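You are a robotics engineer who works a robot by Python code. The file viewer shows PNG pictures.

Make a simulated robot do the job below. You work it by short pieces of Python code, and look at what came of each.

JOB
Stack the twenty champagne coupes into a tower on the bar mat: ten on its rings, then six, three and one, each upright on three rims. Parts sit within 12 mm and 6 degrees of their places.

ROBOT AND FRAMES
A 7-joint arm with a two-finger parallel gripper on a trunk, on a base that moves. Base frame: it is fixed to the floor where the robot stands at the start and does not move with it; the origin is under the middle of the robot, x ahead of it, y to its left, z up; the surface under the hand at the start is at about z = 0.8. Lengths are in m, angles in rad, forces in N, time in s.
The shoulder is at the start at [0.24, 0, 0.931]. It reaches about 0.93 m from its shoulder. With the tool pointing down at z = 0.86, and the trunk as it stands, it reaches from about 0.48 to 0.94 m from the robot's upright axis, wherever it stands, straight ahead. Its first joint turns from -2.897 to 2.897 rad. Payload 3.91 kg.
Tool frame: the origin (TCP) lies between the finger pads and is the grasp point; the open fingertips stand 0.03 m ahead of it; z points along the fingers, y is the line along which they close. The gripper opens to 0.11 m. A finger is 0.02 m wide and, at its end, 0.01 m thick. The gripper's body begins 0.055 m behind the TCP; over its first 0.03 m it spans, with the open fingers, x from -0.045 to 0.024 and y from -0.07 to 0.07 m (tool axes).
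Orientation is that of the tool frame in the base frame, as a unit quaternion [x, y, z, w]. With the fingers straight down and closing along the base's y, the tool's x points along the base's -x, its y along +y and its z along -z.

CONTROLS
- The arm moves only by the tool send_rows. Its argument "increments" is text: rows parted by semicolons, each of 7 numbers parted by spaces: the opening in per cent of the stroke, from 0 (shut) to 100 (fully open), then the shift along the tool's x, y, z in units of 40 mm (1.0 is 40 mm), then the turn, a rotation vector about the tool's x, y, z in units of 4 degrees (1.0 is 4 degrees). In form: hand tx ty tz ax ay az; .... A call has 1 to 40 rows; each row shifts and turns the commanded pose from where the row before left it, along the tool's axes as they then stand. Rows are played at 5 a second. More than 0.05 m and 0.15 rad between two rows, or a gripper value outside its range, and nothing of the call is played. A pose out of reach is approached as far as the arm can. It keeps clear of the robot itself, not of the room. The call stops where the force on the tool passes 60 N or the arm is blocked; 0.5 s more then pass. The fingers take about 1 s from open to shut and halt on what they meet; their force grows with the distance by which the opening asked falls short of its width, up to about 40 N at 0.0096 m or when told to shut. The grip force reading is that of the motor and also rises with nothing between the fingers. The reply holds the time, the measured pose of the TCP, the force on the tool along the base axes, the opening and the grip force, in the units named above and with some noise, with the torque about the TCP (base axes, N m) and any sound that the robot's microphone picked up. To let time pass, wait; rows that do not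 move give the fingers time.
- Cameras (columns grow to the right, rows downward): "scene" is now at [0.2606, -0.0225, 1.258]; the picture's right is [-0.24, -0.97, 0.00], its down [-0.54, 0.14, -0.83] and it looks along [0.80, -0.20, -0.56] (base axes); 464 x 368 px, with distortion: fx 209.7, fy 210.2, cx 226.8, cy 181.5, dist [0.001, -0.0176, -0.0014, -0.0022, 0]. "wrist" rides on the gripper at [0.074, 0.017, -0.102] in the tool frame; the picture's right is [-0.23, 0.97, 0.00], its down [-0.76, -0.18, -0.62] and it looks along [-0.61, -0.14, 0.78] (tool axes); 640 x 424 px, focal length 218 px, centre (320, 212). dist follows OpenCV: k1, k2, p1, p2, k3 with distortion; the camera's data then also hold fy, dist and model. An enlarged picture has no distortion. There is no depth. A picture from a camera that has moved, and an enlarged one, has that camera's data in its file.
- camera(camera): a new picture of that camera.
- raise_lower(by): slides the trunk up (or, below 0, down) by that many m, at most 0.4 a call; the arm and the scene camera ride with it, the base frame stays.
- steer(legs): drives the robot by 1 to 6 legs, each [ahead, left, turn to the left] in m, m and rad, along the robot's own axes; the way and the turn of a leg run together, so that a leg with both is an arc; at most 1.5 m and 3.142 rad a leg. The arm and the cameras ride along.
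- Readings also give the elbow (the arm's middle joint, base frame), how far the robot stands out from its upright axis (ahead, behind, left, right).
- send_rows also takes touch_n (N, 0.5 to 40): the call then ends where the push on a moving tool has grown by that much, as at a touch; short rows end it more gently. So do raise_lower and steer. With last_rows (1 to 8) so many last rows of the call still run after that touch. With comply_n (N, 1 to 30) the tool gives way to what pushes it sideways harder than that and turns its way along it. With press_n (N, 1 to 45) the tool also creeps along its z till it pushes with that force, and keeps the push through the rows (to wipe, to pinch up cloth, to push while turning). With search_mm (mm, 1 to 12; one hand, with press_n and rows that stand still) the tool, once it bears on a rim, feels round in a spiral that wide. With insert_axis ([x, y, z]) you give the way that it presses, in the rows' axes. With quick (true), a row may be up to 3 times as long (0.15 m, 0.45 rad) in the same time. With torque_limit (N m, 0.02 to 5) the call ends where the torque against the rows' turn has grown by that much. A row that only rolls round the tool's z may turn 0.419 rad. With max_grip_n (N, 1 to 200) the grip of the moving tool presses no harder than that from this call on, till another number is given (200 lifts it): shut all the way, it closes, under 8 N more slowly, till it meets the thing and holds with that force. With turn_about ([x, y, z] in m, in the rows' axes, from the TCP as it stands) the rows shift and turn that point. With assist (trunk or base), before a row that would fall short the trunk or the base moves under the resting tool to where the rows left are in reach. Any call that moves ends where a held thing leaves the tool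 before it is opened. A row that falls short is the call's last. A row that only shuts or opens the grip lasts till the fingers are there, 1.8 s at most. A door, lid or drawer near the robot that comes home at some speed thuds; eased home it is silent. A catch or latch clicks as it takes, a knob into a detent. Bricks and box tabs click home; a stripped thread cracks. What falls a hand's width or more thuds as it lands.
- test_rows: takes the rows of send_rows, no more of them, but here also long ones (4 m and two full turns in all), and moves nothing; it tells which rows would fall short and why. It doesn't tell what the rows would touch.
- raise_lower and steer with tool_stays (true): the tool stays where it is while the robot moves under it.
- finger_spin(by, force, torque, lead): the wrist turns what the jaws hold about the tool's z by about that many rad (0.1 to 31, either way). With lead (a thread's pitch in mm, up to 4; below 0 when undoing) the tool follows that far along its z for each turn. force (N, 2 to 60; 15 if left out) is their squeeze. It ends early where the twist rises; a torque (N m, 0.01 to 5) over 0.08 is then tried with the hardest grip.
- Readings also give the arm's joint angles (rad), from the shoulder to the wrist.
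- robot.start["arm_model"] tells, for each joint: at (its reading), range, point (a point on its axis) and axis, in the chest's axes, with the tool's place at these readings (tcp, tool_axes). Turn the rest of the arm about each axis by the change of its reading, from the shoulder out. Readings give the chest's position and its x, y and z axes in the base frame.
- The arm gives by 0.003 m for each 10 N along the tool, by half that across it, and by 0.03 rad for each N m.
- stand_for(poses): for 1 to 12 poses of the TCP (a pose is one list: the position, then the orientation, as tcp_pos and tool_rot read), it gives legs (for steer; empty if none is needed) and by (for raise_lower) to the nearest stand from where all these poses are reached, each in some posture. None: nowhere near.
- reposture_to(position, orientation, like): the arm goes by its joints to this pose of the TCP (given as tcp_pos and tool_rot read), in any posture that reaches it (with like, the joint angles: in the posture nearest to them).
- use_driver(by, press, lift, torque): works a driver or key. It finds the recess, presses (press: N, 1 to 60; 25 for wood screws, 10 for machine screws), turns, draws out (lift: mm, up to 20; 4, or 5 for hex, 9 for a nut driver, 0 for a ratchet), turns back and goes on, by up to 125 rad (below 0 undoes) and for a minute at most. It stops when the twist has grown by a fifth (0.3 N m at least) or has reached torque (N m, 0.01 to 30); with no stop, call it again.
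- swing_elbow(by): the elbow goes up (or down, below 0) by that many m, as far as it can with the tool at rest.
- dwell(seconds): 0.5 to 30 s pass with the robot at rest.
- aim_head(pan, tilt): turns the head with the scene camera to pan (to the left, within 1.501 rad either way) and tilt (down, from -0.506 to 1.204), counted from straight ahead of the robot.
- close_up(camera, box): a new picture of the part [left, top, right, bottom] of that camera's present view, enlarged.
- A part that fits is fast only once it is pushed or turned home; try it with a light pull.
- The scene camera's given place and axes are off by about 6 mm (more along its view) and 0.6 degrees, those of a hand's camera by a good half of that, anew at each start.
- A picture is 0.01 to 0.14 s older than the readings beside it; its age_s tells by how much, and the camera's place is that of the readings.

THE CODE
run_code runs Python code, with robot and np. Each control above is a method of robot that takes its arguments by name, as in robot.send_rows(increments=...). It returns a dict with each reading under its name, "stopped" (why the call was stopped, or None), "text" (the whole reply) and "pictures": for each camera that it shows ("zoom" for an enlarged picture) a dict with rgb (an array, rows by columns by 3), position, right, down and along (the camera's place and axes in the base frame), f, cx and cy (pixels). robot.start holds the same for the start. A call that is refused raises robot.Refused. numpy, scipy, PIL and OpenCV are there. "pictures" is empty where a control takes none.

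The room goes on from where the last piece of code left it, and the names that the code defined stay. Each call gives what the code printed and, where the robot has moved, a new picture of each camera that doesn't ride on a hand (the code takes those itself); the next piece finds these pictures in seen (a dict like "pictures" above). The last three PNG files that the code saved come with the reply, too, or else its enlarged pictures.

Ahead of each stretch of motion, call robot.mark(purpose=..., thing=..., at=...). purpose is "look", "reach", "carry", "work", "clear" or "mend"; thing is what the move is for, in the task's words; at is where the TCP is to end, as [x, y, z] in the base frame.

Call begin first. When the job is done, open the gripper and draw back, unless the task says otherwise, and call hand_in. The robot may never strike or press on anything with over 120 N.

Request:
begin()

```text
The code runs in /workdir/runs/start0.
t: 0.0
tcp_pos: [0.555, 0.021, 1.091]
tool_rot: [0.0, 1.0, 0.0, 0.0]
force: [-0.3, 0.6, 0.3]
moment: [-0.02, -0.01, 0.01]
width: 0.1099
grip_force: 0.0
joint angles: [-1.216, 2.061, 0.834, 1.874, 0.806, 2.011, 2.112]
elbow: [0.372, 0.2792, 1.1196]
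trunk travel left (down, up): [-0.446, 0.236]
robot x, y, heading: [-0.0005, 0.0017, -0.004]
stands out: [0.605, 0.34, 0.348, 0.34]
chest position: [0.1408, -0.0002, 0.9309]
chest axes: [[1.0, 0.0, 0.0], [0.0, 1.0, 0.0], [0.0, 0.0, 1.0]]
head pan, tilt: [-0.244, 0.595]
at 0 s; pictures: scene
```

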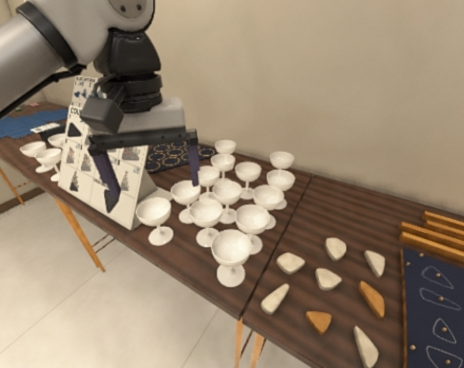

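```python
import json
s=robot.start
for k,v in s.items():
    if k not in('pictures',): print(k, v)
for c,p in s['pictures'].items():
    print(c,{k:(v if k!='rgb' else v.shape) for k,v in p.items()})
from PIL import Image
r=robot.camera(camera='wrist')
p=r['pictures']['wrist']; print({k:(v if k!='rgb' else v.shape) for k,v in p.items()})
Image.fromarray(p['rgb']).save('w0.png')
r=robot.close_up(camera='scene',box=[110,110,320,300])
p=r['pictures']['zoom']; print({k:(v if k!='rgb' else v.shape) for k,v in p.items()})
Image.fromarray(p['rgb']).save('z0.png')
r=robot.close_up(camera='scene',box=[0,60,200,240])
p=r['pictures']['zoom']
Image.fromarray(p['rgb']).save('z1.png')
```

```text
stopped None
text t: 0.0
tcp_pos: [0.555, 0.021, 1.091]
tool_rot: [0.0, 1.0, 0.0, 0.0]
force: [-0.3, 0.6, 0.3]
moment: [-0.02, -0.01, 0.01]
width: 0.1099
grip_force: 0.0
joint angles: [-1.216, 2.061, 0.834, 1.874, 0.806, 2.011, 2.112]
elbow: [0.372, 0.2792, 1.1196]
trunk travel left (down, up): [-0.446, 0.236]
robot x, y, heading: [-0.0005, 0.0017, -0.004]
stands out: [0.605, 0.34, 0.348, 0.34]
chest position: [0.1408, -0.0002, 0.9309]
chest axes: [[1.0, 0.0, 0.0], [0.0, 1.0, 0.0], [0.0, 0.0, 1.0]]
head pan, tilt: [-0.244, 0.595]
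t 0.0
tcp_pos [0.555, 0.021, 1.091]
tool_rot [0.0, 1.0, 0.0, 0.0]
force [-0.3, 0.6, 0.3]
moment [-0.02, -0.01, 0.01]
width 0.1099
grip_force 0.0
joint angles [-1.216, 2.061, 0.834, 1.874, 0.806, 2.011, 2.112]
elbow [0.372, 0.2792, 1.1196]
trunk travel left (down, up) [-0.446, 0.236]
robot x, y, heading [-0.0005, 0.0017, -0.004]
stands out [0.605, 0.34, 0.348, 0.34]
chest position [0.1408, -0.0002, 0.9309]
chest axes [[1.0, 0.0, 0.0], [0.0, 1.0, 0.0], [0.0, 0.0, 1.0]]
head pan, tilt [-0.244, 0.595]
arm_model {'at': [-1.21702, 2.06054, 0.83357, 1.87466, 0.80669, 2.00992, 2.11272], 'range': [[-2.86234, 2.86234], [-1.15192, 2.16421], [-2.56563, 2.56563], [0.03491, 2.56563], [-2.86234, 2.86234], [-2.00713, 2.00713], [-3.00197, 3.00197]], 'point': [[0.1, 0.0, 0.1], [0.1, 0.0, 0.0], [0.133, 0.0894, 0.0508], [0.2307, 0.2785, 0.1903], [0.3009, 0.2112, 0.2614], [0.4152, 0.0214, 0.3655], [0.4152, 0.0214, 0.2955]], 'axis': [[0.0, 0.0, -1.0], [0.9381, -0.3464, 0.0], [0.3057, 0.8278, 0.4704], [0.7512, 0.0938, -0.6533], [0.4667, -0.7754, 0.4254], [0.8567, 0.5158, 0.0002], [0.0003, -0.0001, -1.0]], 'slides': [False, False, False, False, False, False, False], 'tcp': [0.4152, 0.0214, 0.1605], 'tool_axes': [[-1.0, -0.0001, -0.0003], [-0.0001, 1.0, -0.0001], [0.0003, -0.0001, -1.0]]}
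scene {'position': array([ 0.2606, -0.0225,  1.258 ]), 'right': array([-0.2418, -0.9703,  0.    ]), 'down': array([-0.5443,  0.1356, -0.8279]), 'along': array([ 0.8033, -0.2002, -0.5609]), 'f': 209.7, 'cx': 226.8, 'cy': 181.5, 'fy': 210.2, 'dist': array([ 0.001 , -0.0176, -0.0014, -0.0022,  0.    ]), 'model': 'radial', 'age_s': 0.05, 'rgb': (368, 464, 3)}
wrist {'position': array([0.4823, 0.0387, 1.1925]), 'right': array([2.278e-01, 9.737e-01, 1.000e-04]), 'down': array([ 0.7615, -0.1783,  0.6232]), 'along': array([ 0.6068, -0.1419, -0.782 ]), 'f': 217.8, 'cx': 320.0, 'cy': 212.0, 'age_s': 0.034, 'rgb': (424, 640, 3)}
{'position': array([0.4823, 0.0387, 1.1925]), 'right': array([2.278e-01, 9.737e-01, 1.000e-04]), 'down': array([ 0.7615, -0.1783,  0.6232]), 'along': array([ 0.6068, -0.1419, -0.782 ]), 'f': 217.8, 'cx': 320.0, 'cy': 212.0, 'age_s': 0.034, 'rgb': (424, 640, 3)}
{'position': array([ 0.2606, -0.0225,  1.258 ]), 'right': array([-0.2418, -0.9703,  0.    ]), 'down': array([-0.5443,  0.1356, -0.8279]), 'along': array([ 0.8033, -0.2002, -0.5609]), 'f': 410.8, 'cx': 254.5, 'cy': 139.8, 'age_s': 0.05, 'rgb': (374, 464, 3)}
at 0 s; pictures: w0.png, z0.png, z1.png
```

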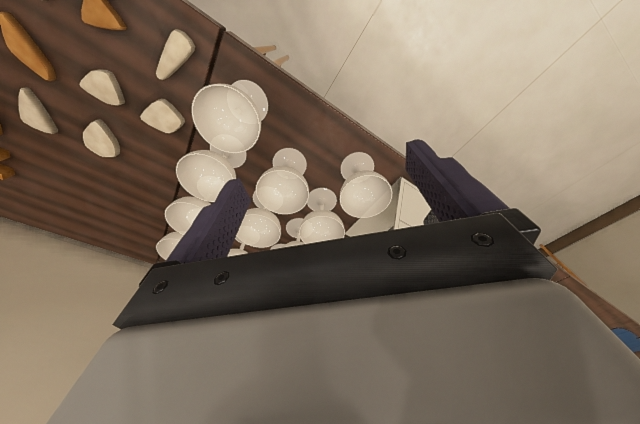

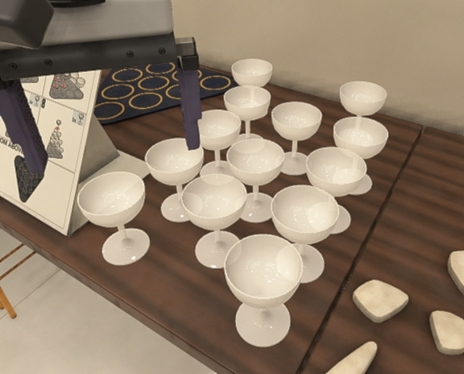

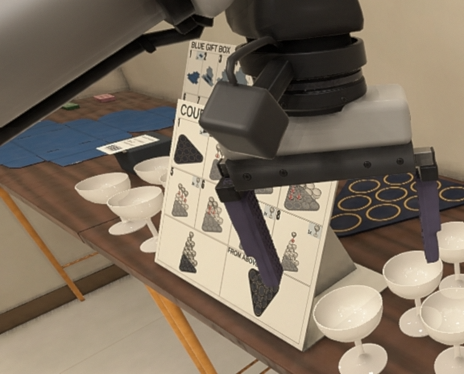

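```python
def zoom(box,name,cam='scene',up=2):
    r=robot.close_up(camera=cam,box=box)
    p=r['pictures']['zoom']
    im=Image.fromarray(p['rgb'])
    if up!=1: im=im.resize((im.width*up,im.height*up),Image.LANCZOS)
    im.save(name)
    return p
z1=zoom([55,70,165,240],'a.png')
z2=zoom([135,125,245,190],'b.png')
z3=zoom([0,90,100,200],'c.png')
```

```text
at 0 s; pictures: a.png, b.png, c.png
```

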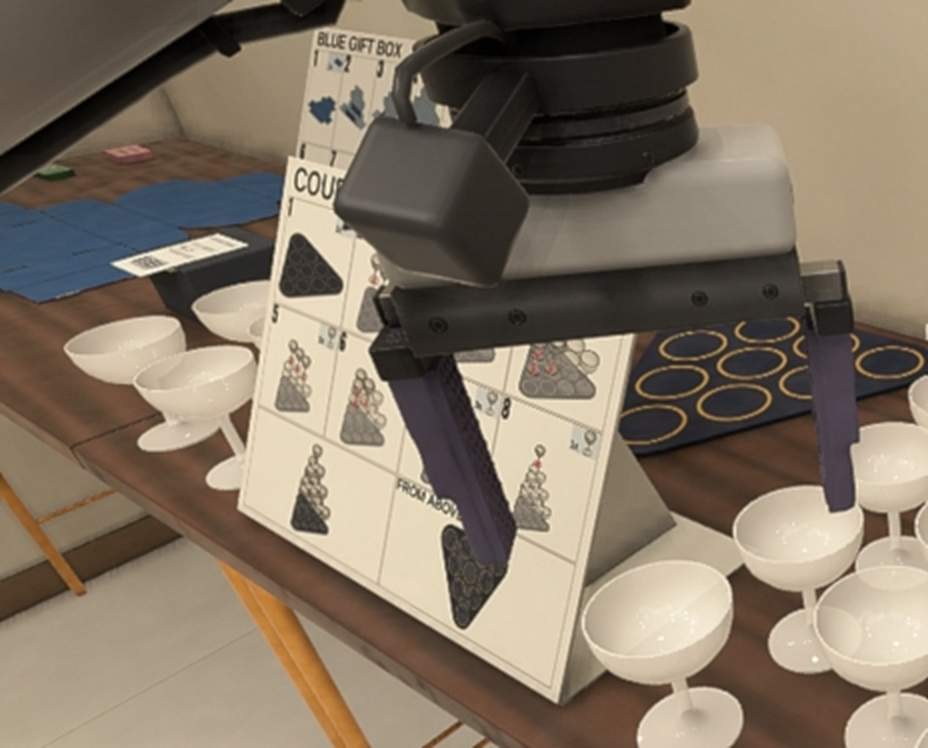

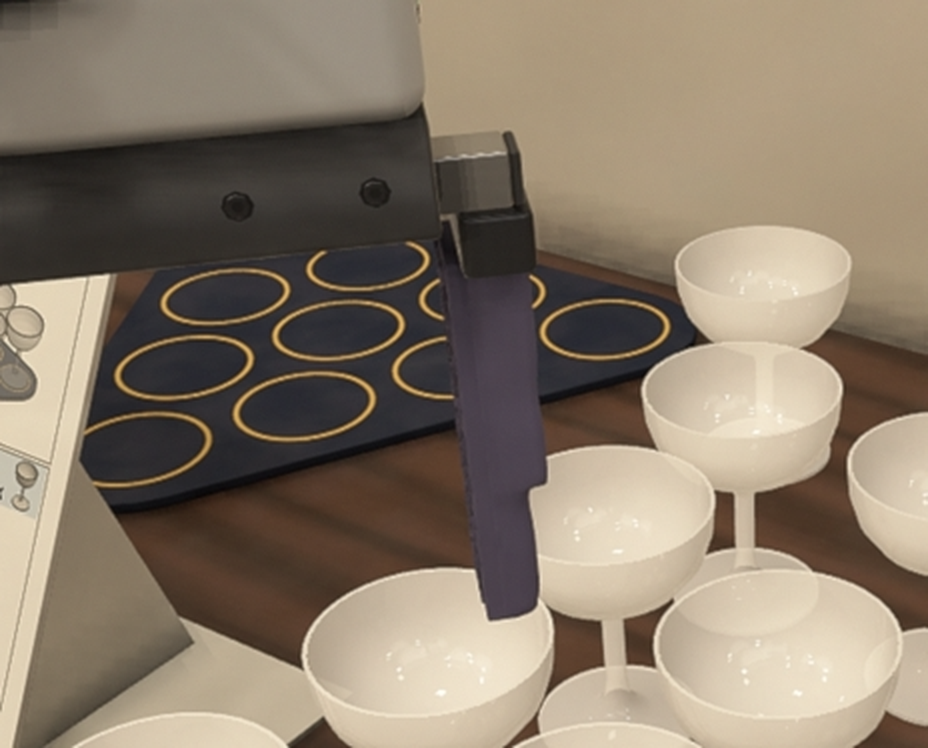

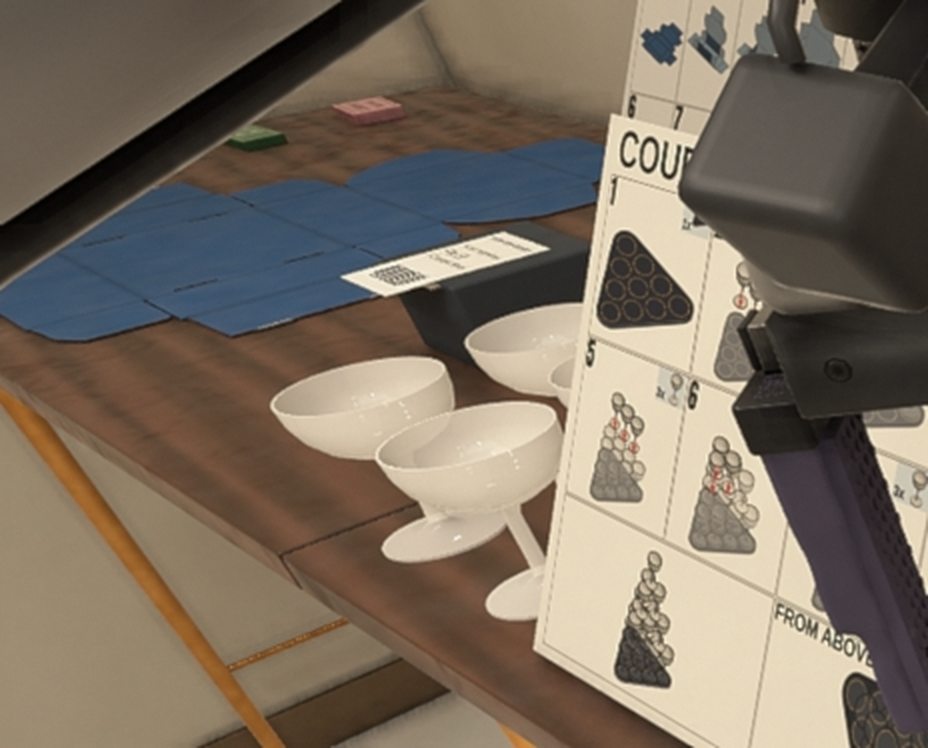

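```python
import cv2
from scipy.spatial.transform import Rotation as Rot
np.set_printoptions(precision=4,suppress=True,linewidth=150)
def camR(p): 
    M=np.stack([p['right'],p['down'],p['along']],1).astype(float)
    u,_,vt=np.linalg.svd(M); return u@vt
def K(p): return np.array([[p['f'],0,p['cx']],[0,p.get('fy',p['f']),p['cy']],[0,0,1.]])
def ray(p,uv):
    uv=np.array(uv,float).reshape(-1,1,2)
    n=cv2.undistortPoints(uv,K(p),np.array(p['dist'],float) if 'dist' in p else None).reshape(-1,2)
    d=np.c_[n,np.ones(len(n))]@camR(p).T
    return d/np.linalg.norm(d,axis=1,keepdims=True)
def bp(p,uv,z):
    d=ray(p,uv); o=np.array(p['position'])
    return o+d*((z-o[2])/d[:,2])[:,None]
def proj(p,X):
    X=np.array(X,float).reshape(-1,3)
    c=(X-np.array(p['position']))@camR(p)
    uv,_=cv2.projectPoints(c,np.zeros(3),np.zeros(3),K(p),np.array(p['dist'],float) if 'dist' in p else None)
    return uv.reshape(-1,2)
S0=robot.start['pictures']['scene']; W0=robot.start['pictures']['wrist']
print('front edge',bp(S0,[[0,155],[55,197],[130,243],[242,314],[330,367]],0.8))
print('back edge',bp(S0,[[200,143],[310,175],[463,216]],0.8))
print('rings',bp(z2,np.array([[140,448],[304,406],[185,367],[338,330],[225,297],[368,263],[605,329]])/2,0.803))
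print('card',bp(z1,np.array([[240,512],[560,703],[745,568],[672,513]])/2,0.8))
print('feet',bp(S0,[[161,236],[231,275],[208,237]],0.8))
print('wrist feet',bp(W0,[[357,166],[246,99],[289,162]],0.8))
print('wrist edge',bp(W0,[[180,0],[222,29],[405,155]],0.8))
```

```text
front edge [[ 1.4045  0.8324  0.8   ]
 [ 0.9671  0.4235  0.8   ]
 [ 0.6911  0.141   0.8   ]
 [ 0.4464 -0.1009  0.8   ]
 [ 0.3262 -0.2213  0.8   ]]
back edge [[ 1.3049 -0.1357  0.8   ]
 [ 0.8798 -0.5275  0.8   ]
 [ 0.537  -0.8796  0.8   ]]
rings [[ 1.1037  0.102   0.803 ]
 [ 1.1291  0.0192  0.803 ]
 [ 1.1909  0.0819  0.803 ]
 [ 1.2173 -0.0024  0.803 ]
 [ 1.2786  0.061   0.803 ]
 [ 1.3076 -0.0246  0.803 ]
 [ 1.1814 -0.1518  0.803 ]]
card [[1.0364 0.4373 0.8   ]
 [0.7385 0.1433 0.8   ]
 [0.8536 0.0188 0.8   ]
 [0.945  0.0767 0.8   ]]
feet [[ 0.6963  0.0596  0.8   ]
 [ 0.5342 -0.1011  0.8   ]
 [ 0.6607 -0.068   0.8   ]]
wrist feet [[ 0.6905  0.065   0.8   ]
 [ 0.53   -0.0963  0.8   ]
 [ 0.6518 -0.0629  0.8   ]]
wrist edge [[ 0.4029 -0.1293  0.8   ]
 [ 0.4416 -0.0906  0.8   ]
 [ 0.6885  0.157   0.8   ]]
at 0 s; pictures: none, as the robot has not moved
```

```python
za=zoom([192,220,272,295],'a.png')
zb=zoom([120,185,200,255],'b.png')
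zc=zoom([180,70,290,180],'c.png',cam='wrist',up=1)
print({k:(v if k!='rgb' else v.shape) for k,v in za.items()})
print({k:(v if k!='rgb' else v.shape) for k,v in zc.items()})
```

```text
{'position': array([ 0.2606, -0.0225,  1.258 ]), 'right': array([-0.2418, -0.9703,  0.    ]), 'down': array([-0.5443,  0.1356, -0.8279]), 'along': array([ 0.8033, -0.2002, -0.5609]), 'f': 1040.1, 'cx': 204.9, 'cy': -190.6, 'age_s': 0.05, 'rgb': (374, 464, 3)}
{'position': array([0.4823, 0.0387, 1.1925]), 'right': array([0.2278, 0.9737, 0.0001]), 'down': array([ 0.7615, -0.1783,  0.6232]), 'along': array([ 0.6068, -0.1419, -0.782 ]), 'f': 839.7, 'cx': 647.6, 'cy': 547.3, 'age_s': 0.034, 'rgb': (424, 640, 3)}
at 0 s; pictures: a.png, b.png, c.png
```

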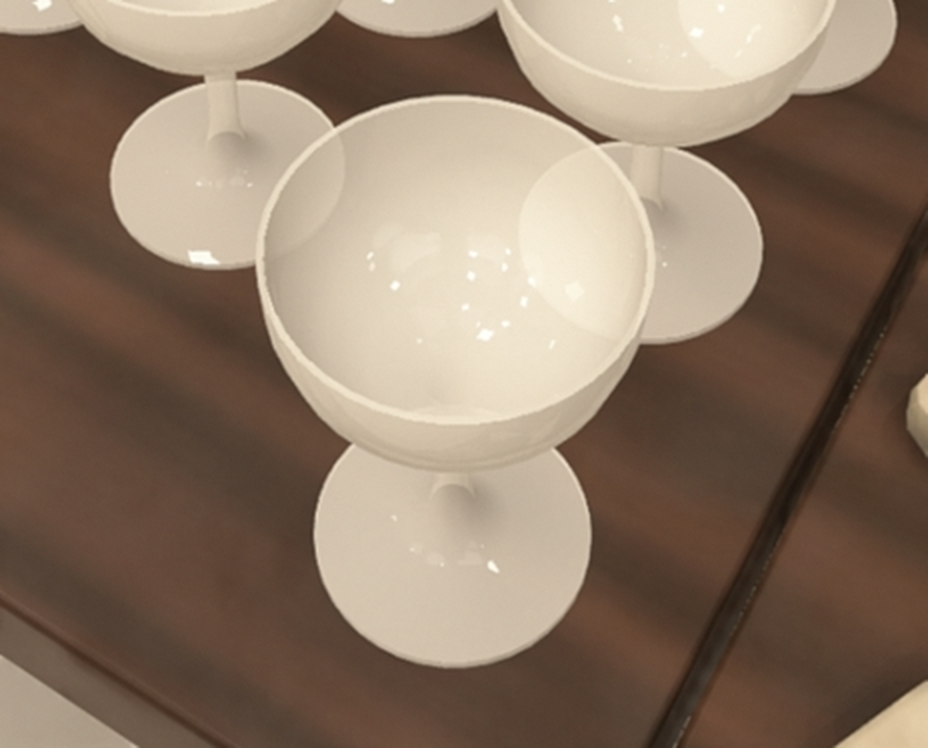

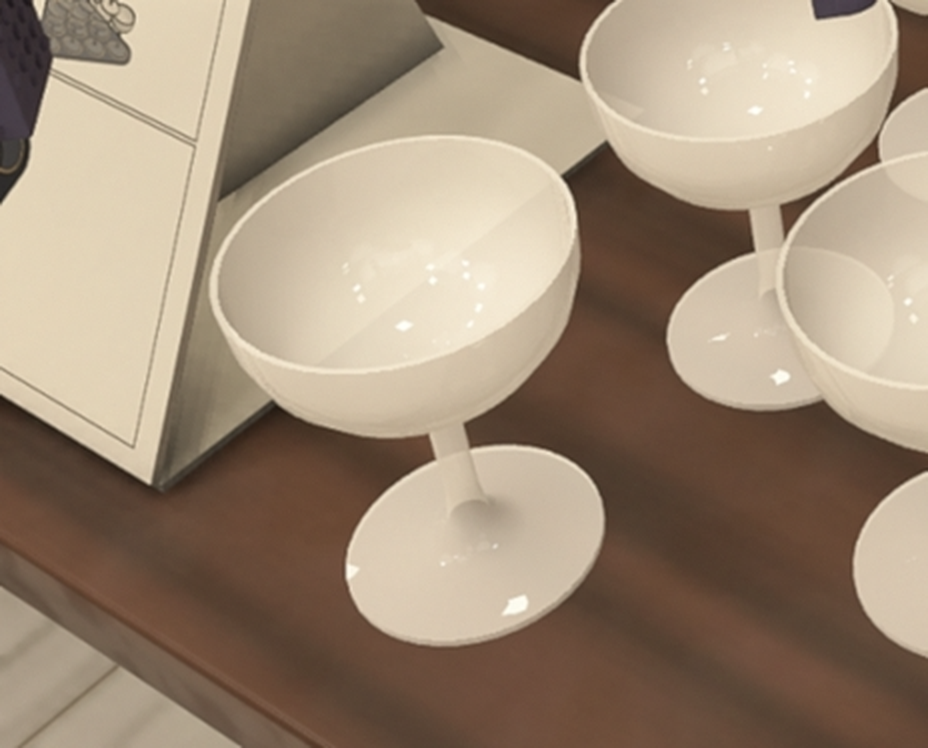

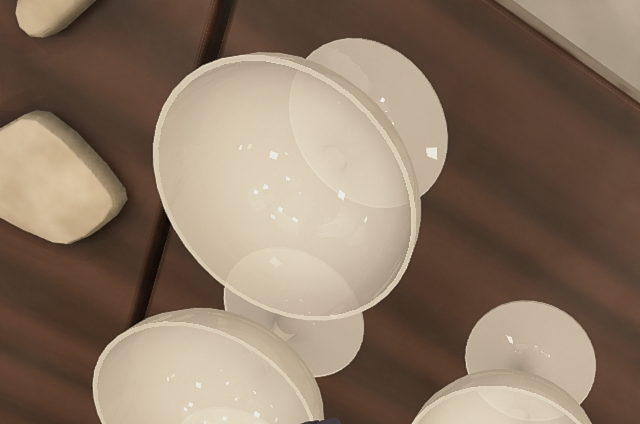

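```python
from scipy.optimize import least_squares
from scipy import ndimage as ndi
def fitc(P):
    A=np.c_[2*P[:,:2],np.ones(len(P))]; s=np.linalg.lstsq(A,(P[:,:2]**2).sum(1),rcond=None)[0]
    r=np.sqrt(s[2]+s[0]**2+s[1]**2); return s[:2],r,np.std(np.linalg.norm(P[:,:2]-s[:2],axis=1))
rimA=np.array([[256,260],[456,95],[656,260],[456,424],[336,129],[598,146]])/2
footA=np.array([[314,535],[452,667],[592,535],[352,445],[556,447]])/2
rimB=np.array([[210,290],[445,135],[578,225],[335,376],[232,222],[545,162]])/2
footB=np.array([[346,570],[445,646],[605,520],[515,445],[430,462]])/2
rimAw=np.array([[153,155],[243,54],[416,215],[322,320],[223,286],[306,65]])
footAw=np.array([[352,38],[447,135],[305,58],[421,198],[289,110]])
for z in (0.802,):
    print('footA',fitc(bp(za,footA,z)),'w',fitc(bp(zc,footAw,z)),'B',fitc(bp(zb,footB,z)))
for z in (0.89,0.9,0.91,0.92,0.93):
    print(z,'rimA',fitc(bp(za,rimA,z)),'w',fitc(bp(zc,rimAw,z)),'B',fitc(bp(zb,rimB,z)))
```

```text
footA (array([ 0.5373, -0.1022]), np.float64(0.03328053720156132), np.float64(0.00030366181822772493)) w (array([ 0.5364, -0.0957]), np.float64(0.03311906424989729), np.float64(0.00017197778540357068)) B (array([0.6955, 0.0587]), np.float64(0.033583807755199084), np.float64(0.0005525269155301635))
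0.89 rimA (array([ 0.5482, -0.1046]), np.float64(0.043659751476851305), np.float64(0.00028978918451896666)) w (array([ 0.5387, -0.1025]), np.float64(0.04400450766953109), np.float64(0.00019621717485553822)) B (array([0.7128, 0.0632]), np.float64(0.04410474267176415), np.float64(0.0005004667668943666))
0.9 rimA (array([ 0.5403, -0.1024]), np.float64(0.04247334518672089), np.float64(0.0002819144784179359)) w (array([ 0.5368, -0.0979]), np.float64(0.04254981320111807), np.float64(0.00018973065667849835)) B (array([0.7005, 0.0609]), np.float64(0.04290624422959615), np.float64(0.0004868671264896458))
0.91 rimA (array([ 0.5325, -0.1002]), np.float64(0.04128693889659167), np.float64(0.00027403977231688515)) w (array([ 0.5349, -0.0932]), np.float64(0.04109511873270416), np.float64(0.00018324413850146092)) B (array([0.6882, 0.0586]), np.float64(0.041707745787428), np.float64(0.00047326748608490354))
0.92 rimA (array([ 0.5247, -0.0979]), np.float64(0.04010053260645759), np.float64(0.00026616506621580374)) w (array([ 0.5331, -0.0885]), np.float64(0.03964042426428687), np.float64(0.0001767576203243929)) B (array([0.6759, 0.0562]), np.float64(0.0405092473452592), np.float64(0.00045966784568013))
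0.93 rimA (array([ 0.5169, -0.0957]), np.float64(0.03891412631632617), np.float64(0.0002582903601147574)) w (array([ 0.5312, -0.0839]), np.float64(0.03818572979587459), np.float64(0.00017027110214735914)) B (array([0.6637, 0.0539]), np.float64(0.039310748903094155), np.float64(0.0004460682052753965))
at 0 s; pictures: none, as the robot has not moved
```

```python
c45=np.sqrt(.5)
def uv(P):
    P=np.atleast_2d(P); return np.c_[(P[:,0]-P[:,1])*c45,(P[:,0]+P[:,1])*c45,P[:,2:]]
def xy(Q):
    Q=np.atleast_2d(np.array(Q,float)); return np.c_[(Q[:,0]+Q[:,1])*c45,(Q[:,1]-Q[:,0])*c45,Q[:,2:]]
def hit(p,px,n,d0):
    d=ray(p,px); o=np.array(p['position']); n=np.array(n)
    return o+d*((d0-o@n)/(d@n))[:,None]
nv=[c45,c45,0]; nu=[c45,-c45,0]
print('card base',uv(bp(z1,np.array([[240,512],[560,703],[745,568],[672,513]])/2,0.8)))
print('card top left',uv(hit(z1,np.array([[290,157]])/2,nv,1.042)))
print('card right edge',uv(hit(z1,np.array([[635,335]])/2,nv,0.623)))
print('leg feet',uv(bp(S0,[[103,270],[24,202]],0.0)))
print('leg tops',uv(hit(S0,[[60,203],[240,322],[262,338],[238,367],[252,367]],nu,0.45)))
print('seams',uv(bp(S0,[[242,314],[310,175]],0.8)),uv(bp(z3,np.array([[282,556]])/2,0.8)))
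rims=np.array([(111,198),(174,158),(213,198),(262,265),(305,210),(255,158),(215,128),(246,100),(251,70),(296,118),(363,95),(360,133),(336,168)])
r=robot.close_up(camera='scene',box=[110,110,320,300]); z0=r['pictures']['zoom']
G0=uv(bp(z0,rims,0.904)); print(G0)
print('left',uv(bp(z3,np.array([[362,392],[468,440],[560,335]])/2,0.904)))
print('rings',uv(bp(z2,np.array([[140,448],[304,406],[185,367],[338,330],[225,297],[368,263],[605,329]])/2,0.803)))
print(robot.test_rows(increments='100 0 0 -2 0 0 0')['text'])
```

```text
card base [[0.4236 1.0421 0.8   ]
 [0.4209 0.6235 0.8   ]
 [0.5903 0.6168 0.8   ]
 [0.614  0.7225 0.8   ]]
card top left [[0.5708 1.042  1.0642]]
card right edge [[0.5425 0.623  1.0171]]
leg feet [[0.4788 1.2877 0.    ]
 [0.5103 2.5802 0.    ]]
leg tops [[0.45   1.2498 0.6101]
 [0.45   0.2738 0.592 ]
 [0.45   0.2045 0.5801]
 [0.45   0.2655 0.2011]
 [0.45   0.2132 0.3076]]
seams [[0.387  0.2443 0.8   ]
 [0.9951 0.249  0.8   ]] [[0.3955 1.2951 0.8   ]]
[[0.4411 0.5259 0.904 ]
 [0.5481 0.5129 0.904 ]
 [0.5078 0.4148 0.904 ]
 [0.4494 0.3089 0.904 ]
 [0.5483 0.3053 0.904 ]
 [0.6083 0.4128 0.904 ]
 [0.6443 0.5092 0.904 ]
 [0.7492 0.5161 0.904 ]
 [0.863  0.5751 0.904 ]
 [0.7392 0.4116 0.904 ]
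 [0.8757 0.3426 0.904 ]
 [0.75   0.3049 0.904 ]
 [0.6465 0.3039 0.904 ]]
left [[0.4576 1.2265 0.904 ]
 [0.4591 1.1012 0.904 ]
 [0.5641 1.2186 0.904 ]]
rings [[0.7083 0.8525 0.803 ]
 [0.7848 0.8119 0.803 ]
 [0.7842 0.9    0.803 ]
 [0.8625 0.859  0.803 ]
 [0.8609 0.9472 0.803 ]
 [0.942  0.9072 0.803 ]
 [0.9427 0.728  0.803 ]]
would fall short: row 1 (row 1: the arm would meet the robot's body; short by 0.069 m and 0.0 rad; the last pose is in reach with the trunk moved by 0.05 m; with assist the robot looks for a place from which the rows are in reach)
at 0 s; pictures: scene, 011_zoom.png
```

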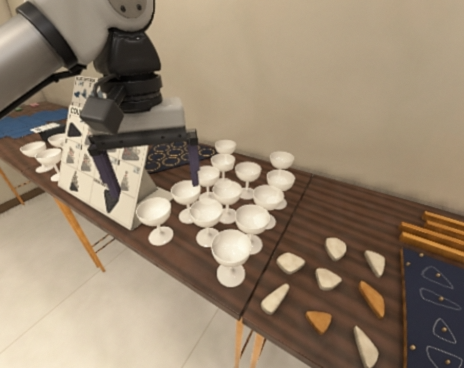

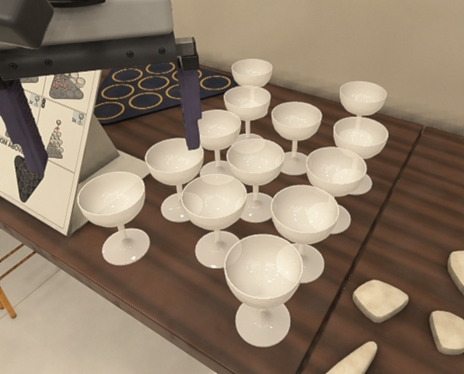

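```python
robot.mark(purpose='reach',thing='champagne coupes',at=[0.555,0.021,1.321])
r=robot.raise_lower(by=0.232); print(r['text'])
robot.mark(purpose='look',thing='table edge and champagne coupes',at=[0.555,0.021,1.321])
r=robot.aim_head(pan=0.0,tilt=1.1); print(r['text'])
def snap(cam,name=None,up=2):
    p=robot.camera(camera=cam)['pictures'][cam]
    if name:
        im=Image.fromarray(p['rgb']); im.resize((im.width*up,im.height*up),Image.LANCZOS).save(name)
    return p
S1=snap('scene','a.png'); W1=snap('wrist','b.png')
print({k:v for k,v in S1.items() if k!='rgb'})
```

```text
t: 3.5
tcp_pos: [0.5552, 0.0217, 1.3229]
tool_rot: [0.0, 1.0, 0.0, 0.0]
force: [-0.4, -0.1, -0.7]
moment: [0.01, 0.03, 0.03]
width: 0.1099
grip_force: 0.1
joint angles: [-1.218, 2.061, 0.834, 1.874, 0.806, 2.009, 2.114]
elbow: [0.3696, 0.2798, 1.3502]
trunk travel left (down, up): [-0.678, 0.004]
robot x, y, heading: [-0.0005, 0.0017, -0.004]
stands out: [0.605, 0.34, 0.348, 0.34]
chest position: [0.1399, -0.0005, 1.1629]
chest axes: [[1.0, 0.0, 0.0], [0.0, 1.0, 0.0], [0.0, 0.0, 1.0]]
head pan, tilt: [-0.244, 0.595]
t: 4.8
tcp_pos: [0.5551, 0.0217, 1.3233]
tool_rot: [0.0, 1.0, 0.0, 0.0]
force: [0.4, -1.1, 0.4]
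moment: [-0.01, 0.03, -0.04]
width: 0.1099
grip_force: 0.0
joint angles: [-1.218, 2.063, 0.834, 1.873, 0.806, 2.009, 2.114]
elbow: [0.3696, 0.2798, 1.3502]
trunk travel left (down, up): [-0.678, 0.004]
robot x, y, heading: [-0.0005, 0.0017, -0.004]
stands out: [0.605, 0.34, 0.348, 0.34]
chest position: [0.1399, -0.0005, 1.1629]
chest axes: [[1.0, 0.0, 0.0], [0.0, 1.0, 0.0], [0.0, 0.0, 1.0]]
head pan, tilt: [0.0, 1.098]
{'position': array([ 0.2359, -0.    ,  1.4486]), 'right': array([-0.0008, -1.    ,  0.    ]), 'down': array([-0.8903,  0.0007, -0.4553]), 'along': array([ 0.4553, -0.0004, -0.8903]), 'f': 209.7, 'cx': 226.8, 'cy': 181.5, 'fy': 210.2, 'dist': array([ 0.001 , -0.0176, -0.0014, -0.0022,  0.    ]), 'model': 'radial', 'age_s': 0.046}
at 5 s; pictures: scene, a.png, b.png
```

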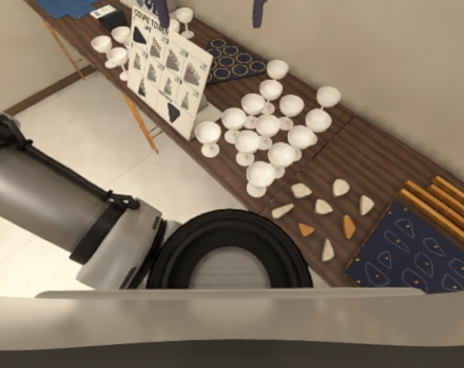

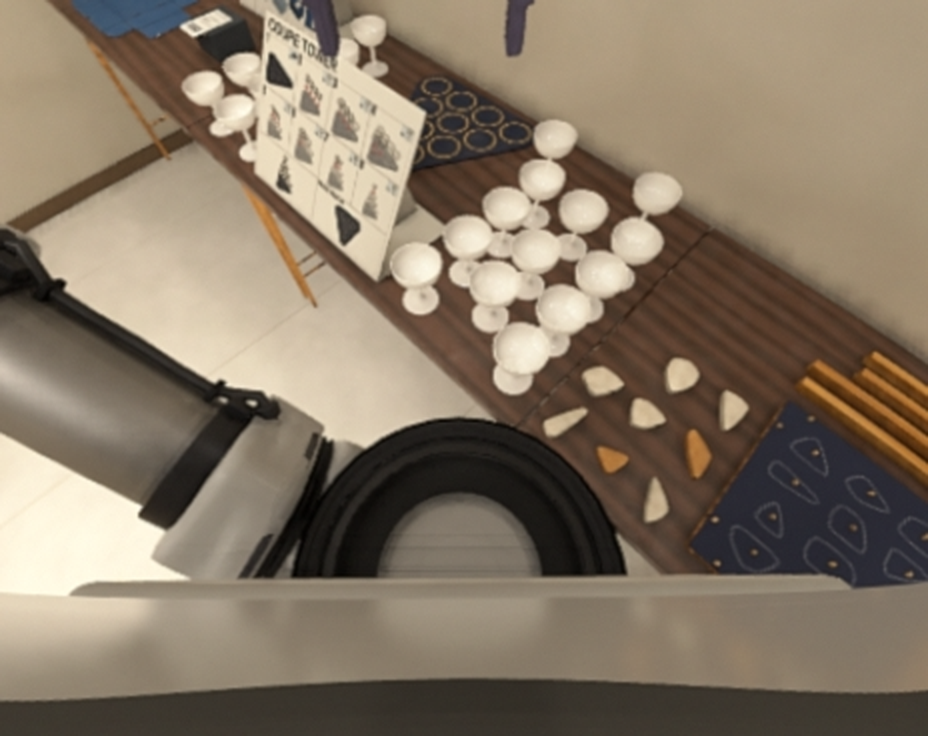

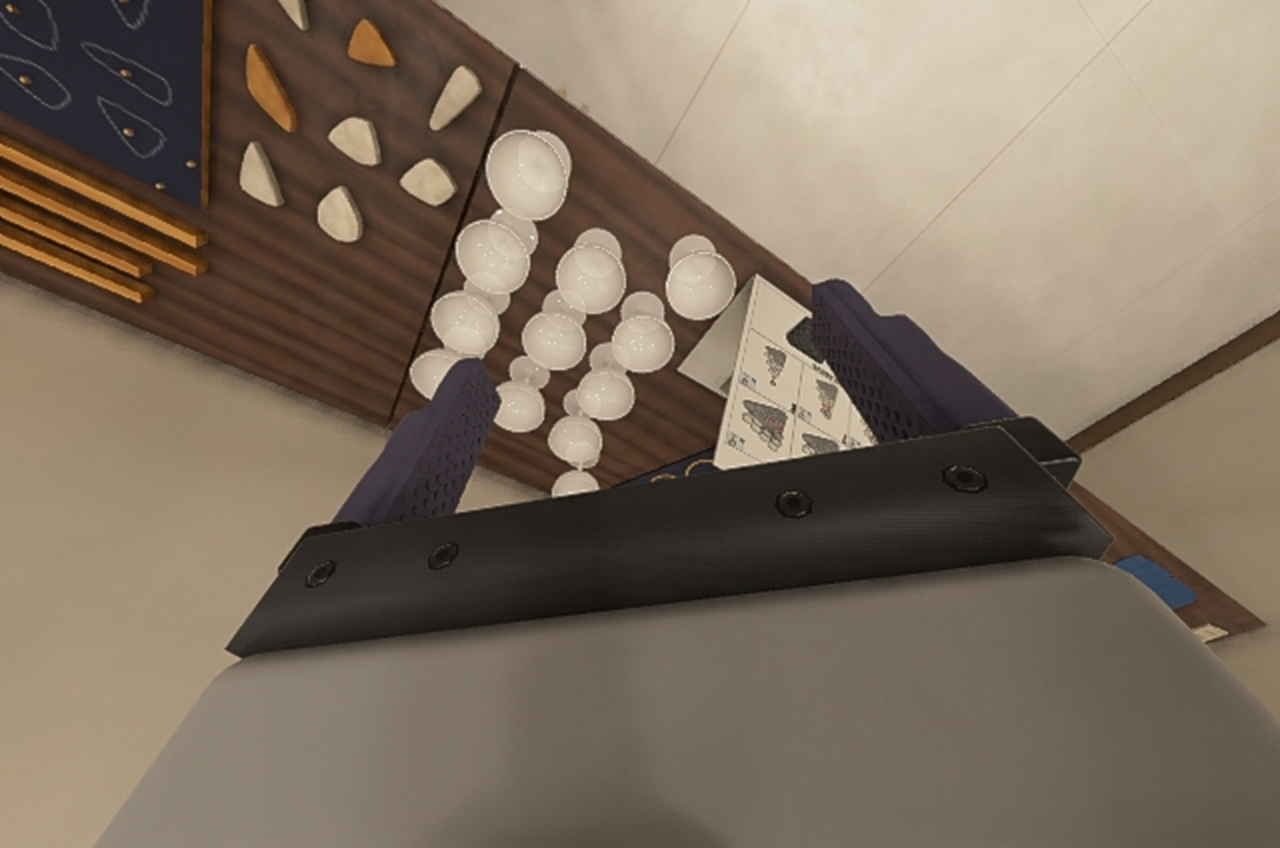

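```python
zz=zoom([120,5,220,85],'a.png')
zz2=zoom([120,60,220,140],'b.png')
zz3=zoom([85,0,205,90],'c.png')
def tiles(cam,boxes):
    return [robot.close_up(camera=cam,box=[int(x) for x in b])['pictures']['zoom'] for b in boxes]
T1=tiles('scene',[[190,25,280,95],[255,50,350,130],[190,85,290,165],[230,120,330,200],[85,15,155,85],[150,0,215,50]])
T1w=tiles('wrist',[[195,55,315,175],[255,105,380,250]])
```

```text
at 5 s; pictures: a.png, b.png, c.png
```

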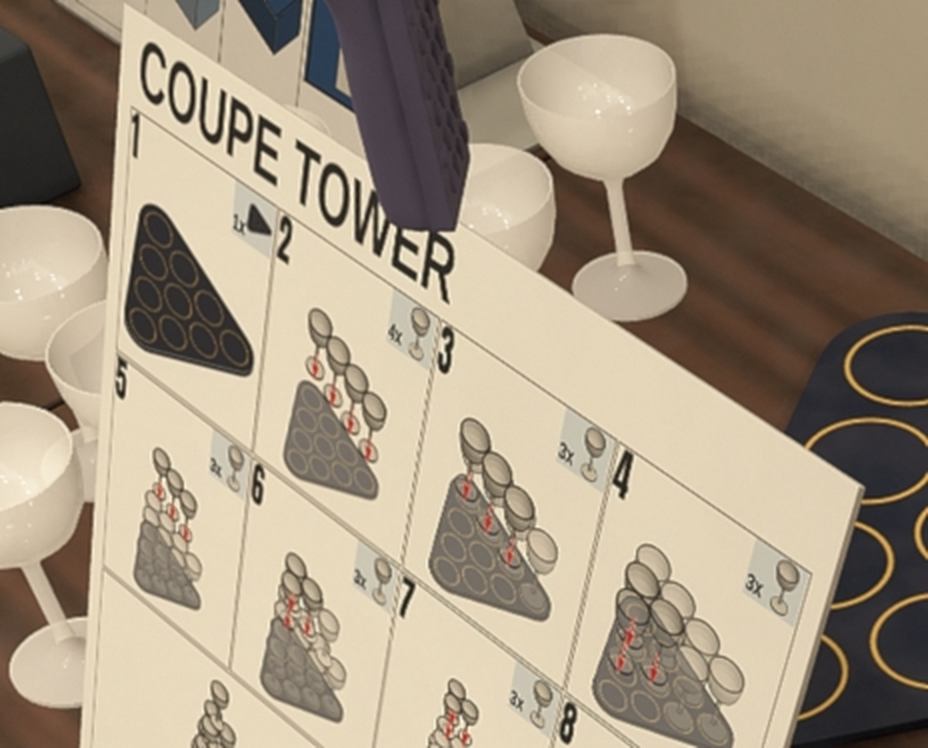

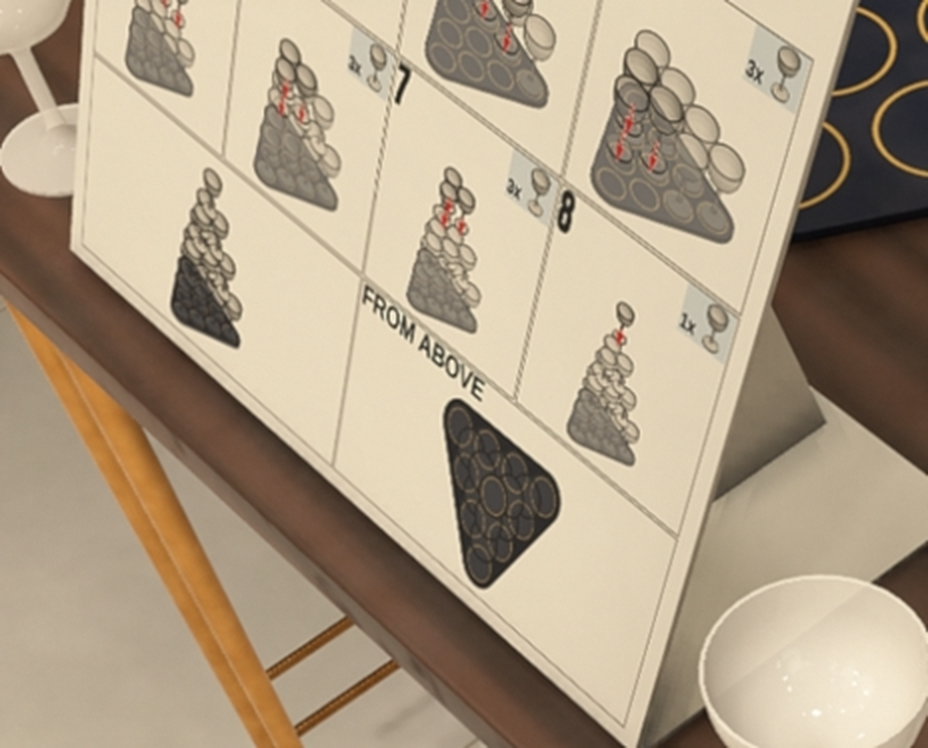

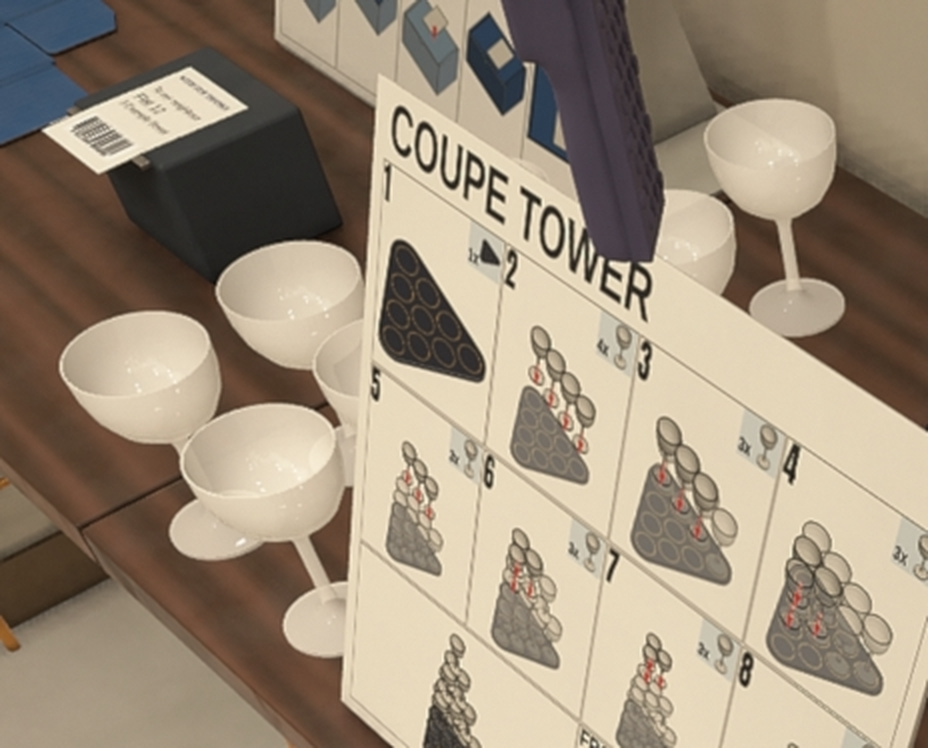

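```python
print('left',uv(bp(zz3,np.array([[140,358],[260,450],[290,285],[385,360],[770,135],[670,225],[490,200]])/2,0.904)))
print('card top',uv(hit(zz,np.array([[123,5]])/2,nv,1.042)),uv(hit(zz,np.array([[860,487]])/2,nv,0.623)))
print('card corners',uv(bp(zz2,np.array([[72,250],[638,747]])/2,0.8)))
print('label printer',uv(bp(zz3,np.array([[210,278],[340,228]])/2,0.8)), 'card2',uv(bp(zz3,np.array([[275,40],[720,105]])/2,0.8)))
AM=robot.start['arm_model']
def fk(q,chest_p,chest_R=np.eye(3)):
    R=np.eye(3); t=np.zeros(3); pts=[]
    for i in range(7):
        a=np.array(AM['axis'][i]); a=a/np.linalg.norm(a); p=np.array(AM['point'][i])
        pts.append(R@p+t)
        Ri=Rot.from_rotvec(a*(q[i]-AM['at'][i])).as_matrix()
        t=t+R@(p-Ri@p); R=R@Ri
    tcp=R@np.array(AM['tcp'])+t
    Rt=R@np.array(AM['tool_axes']).T
    return np.array(pts)@chest_R.T+chest_p, chest_R@tcp+chest_p, chest_R@Rt
print(fk(r['joint angles'],np.array(r['chest position'])))
def Rdown(yaw):
    # tool down; yaw = base-frame direction of the tool's -x (start pose: 0)
    return Rot.from_euler('z',yaw).as_matrix()@np.diag([-1.,1,-1])
def pose(u,v,z,yawdeg): return list(xy([u,v,z])[0])+list(Rot.from_matrix(Rdown(np.radians(yawdeg-45))).as_quat())
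P=[pose(.876,.343,.92,0),pose(.441,.526,.92,0),pose(.942,.995,.92,0),pose(.458,1.1,.92,0),pose(.86,.86,1.28,0),pose(.86,1.22,.92,0)]
print(robot.stand_for(poses=[[float(x) for x in p] for p in P])['text'])
```

```text
left [[0.463  1.2486 0.904 ]
 [0.4653 1.1222 0.904 ]
 [0.5661 1.2521 0.904 ]
 [0.5631 1.1456 0.904 ]
 [0.8835 1.1805 0.904 ]
 [0.7701 1.1417 0.904 ]
 [0.7075 1.2452 0.904 ]]
card top [[0.5678 1.042  1.0711]] [[0.5669 0.623  1.0672]]
card corners [[0.4254 1.0562 0.8   ]
 [0.4239 0.6303 0.8   ]]
label printer [[0.6063 1.5082 0.8   ]
 [0.7095 1.4982 0.8   ]] card2 [[0.8283 1.7785 0.8   ]
 [1.0216 1.4374 0.8   ]]
(array([[ 0.2399, -0.0005,  1.2629],
       [ 0.2399, -0.0005,  1.1629],
       [ 0.2728,  0.0888,  1.2139],
       [ 0.3702,  0.2777,  1.3539],
       [ 0.4405,  0.2105,  1.425 ],
       [ 0.5551,  0.0208,  1.529 ],
       [ 0.5552,  0.0208,  1.459 ]]), array([0.5553, 0.0208, 1.324 ]), array([[-1.    , -0.0008,  0.0009],
       [-0.0008,  1.    , -0.    ],
       [-0.0009, -0.    , -1.    ]]))
legs: None
by: None
at 5 s; pictures: scene
```

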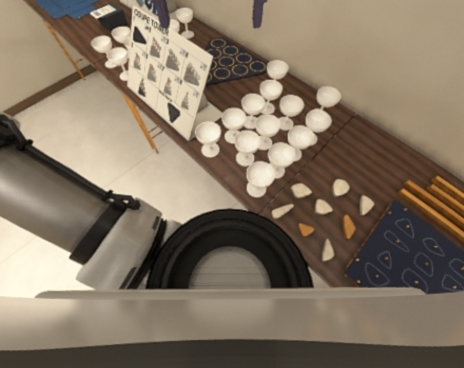

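```python
def sf(P):
    r=robot.stand_for(poses=[[float(x) for x in p] for p in P]); 
    print(r['text'].replace('\n',' | '))
    if r.get('legs'):
        x=y=h=0
        for a,l,t in r['legs']:
            if abs(t)>1e-6: dx=(a*np.sin(t)-l*(1-np.cos(t)))/t; dy=(a*(1-np.cos(t))+l*np.sin(t))/t
            else: dx,dy=a,l
            x+=dx*np.cos(h)-dy*np.sin(h); y+=dx*np.sin(h)+dy*np.cos(h); h+=t
        print('  ->uv',uv([x,y,0]),np.degrees(h)+45)
sf([P[0]]); sf([P[2]]); sf([P[0],P[2]]); sf([P[0],P[1],P[2]]); sf([P[2],P[4]]); sf([P[3],P[4],P[5]]); sf([pose(.86,.86,1.28,0)])
```

```text
legs: [[0.075, -0.075, 0.0], [0.0, 0.0, -0.262]] | by: 0.0
  ->uv [[0.1061 0.     0.    ]] 29.98850576757243
legs: [[0.675, 0.45, 0.0], [0.0, 0.0, -0.262]] | by: 0.0
  ->uv [[0.1591 0.7955 0.    ]] 29.98850576757243
legs: [[0.525, 0.3, 0.0], [0.0, 0.0, -0.524]] | by: 0.0
  ->uv [[0.1591 0.5834 0.    ]] 14.977011535144861
legs: [[0.675, 0.45, 0.0], [0.0, 0.0, -1.047]] | by: -0.3
  ->uv [[0.1591 0.7955 0.    ]] -14.988681150197188
legs: [[0.675, 0.45, 0.0], [0.0, 0.0, -0.262]] | by: 0.0
  ->uv [[0.1591 0.7955 0.    ]] 29.98850576757243
legs: [[0.6, 0.375, 0.0], [0.0, 0.0, -0.262]] | by: 0.0
  ->uv [[0.1591 0.6894 0.    ]] 29.98850576757243
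legs: [[0.6, 0.375, 0.0], [0.0, 0.0, -0.262]] | by: 0.0
  ->uv [[0.1591 0.6894 0.    ]] 29.98850576757243
at 5 s; pictures: scene
```

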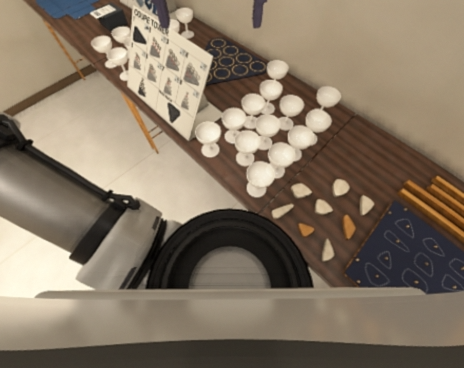

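```python
print('side wall floor',uv(bp(S1,[[5,119],[75,82]],0.0)),uv(bp(W1,[[545,229],[638,168]],0.0)),uv(bp(S0,[[0,210],[50,196]],0.0)))
print('table end',uv(bp(W1,[[633,312],[595,320]],0.8)))
print('table back corner',uv(bp(z3,np.array([[455,90],[640,115],[290,112]])/2,0.8)))
for vv in (2.6,2.7,2.8): print('corner',uv(hit(z3,np.array([[412,5],[443,75]])/2,nv,vv)))
print('back edge',uv(bp(S1,[[200,22],[280,67],[355,114],[460,180]],0.8)),uv(bp(W1,[[5,138],[100,178],[195,213]],0.8)))
im=Image.fromarray(z3['rgb']).crop((130,0,330,100)).resize((1200,600),Image.LANCZOS); 
from PIL import ImageOps
ImageOps.autocontrast(im).save('a.png')
p=zoom([270,0,464,150],'b.png'); ImageOps.autocontrast(Image.open('b.png')).save('b.png')
```

```text
side wall floor [[-0.3118  2.6178  0.    ]
 [ 0.3999  2.6024  0.    ]] [[ 0.3784  2.7701  0.    ]
 [-0.2795  2.6938  0.    ]] [[0.3384 2.6406 0.    ]
 [0.6881 2.4662 0.    ]]
table end [[0.404  2.5524 0.8   ]
 [0.5622 2.4836 0.8   ]]
table back corner [[1.0363 2.5502 0.8   ]
 [1.0939 2.2044 0.8   ]
 [0.8722 2.6016 0.8   ]]
corner [[1.05   2.6    0.8992]
 [1.0482 2.6    0.8111]]
corner [[1.085  2.7    0.8845]
 [1.0831 2.7    0.7927]]
corner [[1.1199 2.8    0.8697]
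 [1.118  2.8    0.7744]]
back edge [[ 1.0149  1.2272  0.8   ]
 [ 1.021   0.6558  0.8   ]
 [ 1.0044  0.2441  0.8   ]
 [ 1.0012 -0.1931  0.8   ]] [[ 0.9855 -0.2851  0.8   ]
 [ 0.9953 -0.0527  0.8   ]
 [ 0.983   0.2436  0.8   ]]
at 5 s; pictures: a.png, b.png
```

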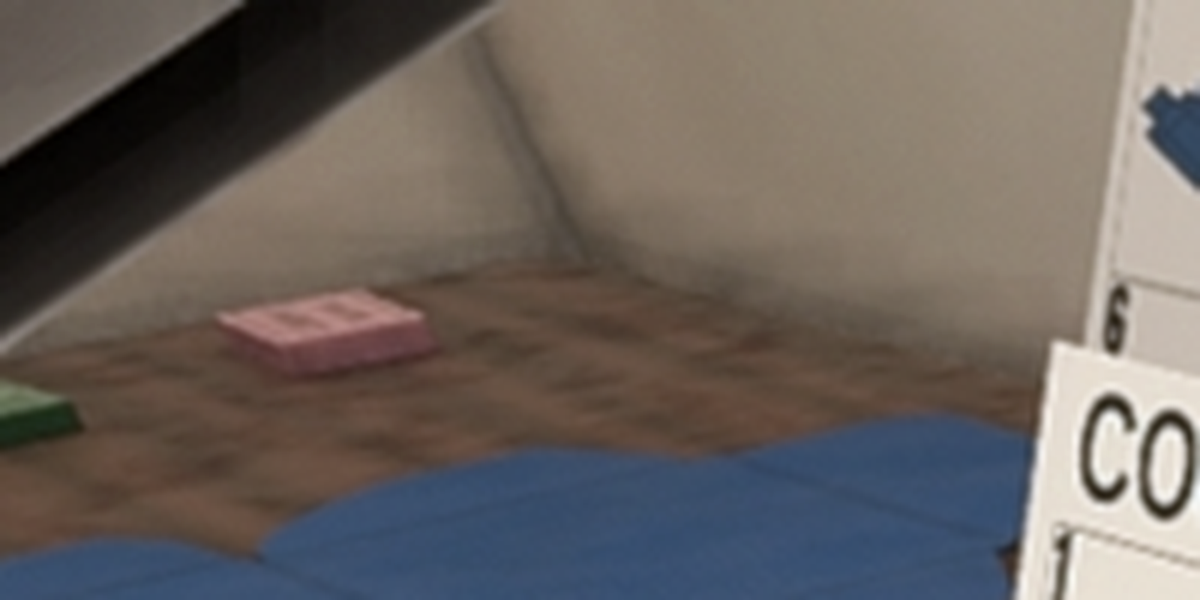

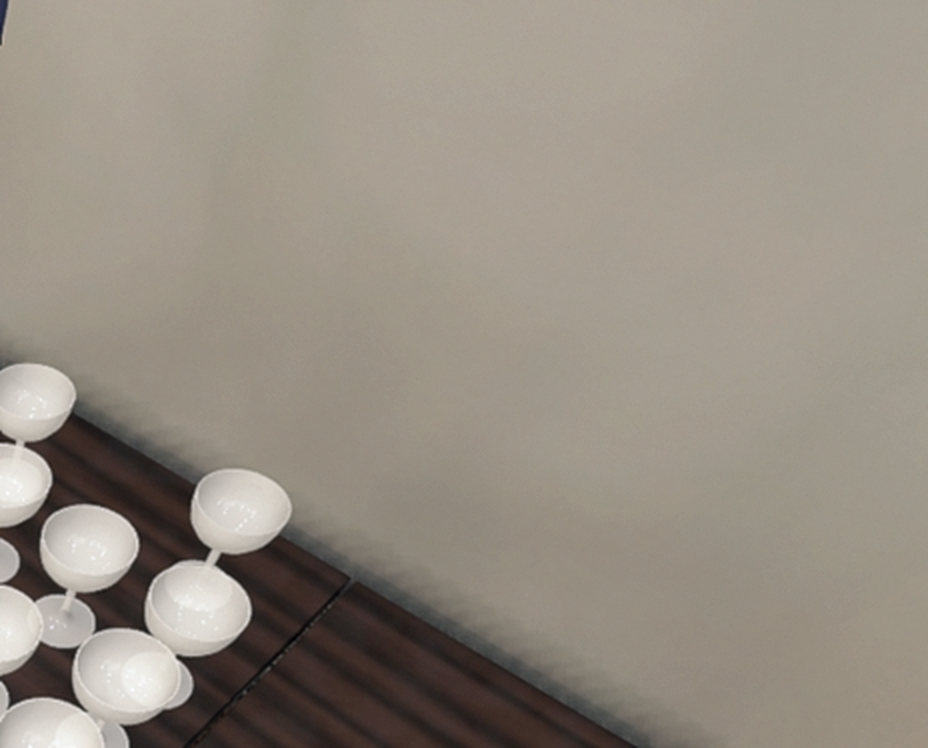

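```python
tgt=xy([0.125,0.80,0])[0]; th=-np.pi/4
A=np.array([[np.sin(th),-(1-np.cos(th))],[1-np.cos(th),np.sin(th)]])/th
a,l=np.linalg.solve(A,tgt[:2]); print(a,l)
robot.mark(purpose='reach',thing='champagne coupes and bar mat',at=[float(x) for x in xy([0.68,0.82,1.323])[0]])
r=robot.steer(legs=[[float(a),float(l),float(th)]]); print(r['text'])
print(uv([r['robot x, y, heading'][0],r['robot x, y, heading'][1],0]),uv(r['tcp_pos']),uv(r['chest position']))
S2=snap('scene','a.png'); W2=snap('wrist','b.png')
```

```text
0.4326666964800444 0.7093601739624755
t: 11.1
tcp_pos: [1.0583, 0.0984, 1.3237]
tool_rot: [0.385, 0.923, 0.0, 0.0]
force: [-0.2, 0.2, -1.1]
moment: [-0.03, 0.01, -0.01]
width: 0.1099
grip_force: 0.1
joint angles: [-1.218, 2.063, 0.834, 1.873, 0.806, 2.009, 2.114]
elbow: [1.1091, 0.4114, 1.3532]
trunk travel left (down, up): [-0.678, 0.005]
robot x, y, heading: [0.6518, 0.4789, -0.792]
stands out: [0.605, 0.34, 0.348, 0.34]
chest position: [0.7507, 0.3775, 1.1617]
chest axes: [[0.704, -0.7102, -0.0002], [0.7102, 0.704, -0.0001], [0.0003, -0.0001, 1.0]]
head pan, tilt: [0.0, 1.098]
cut short: leg 1
[[0.1223 0.7995 0.    ]] [[0.6788 0.8179 1.3237]] [[0.2639 0.7978 1.1617]]
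at 11 s; pictures: scene, a.png, b.png
```

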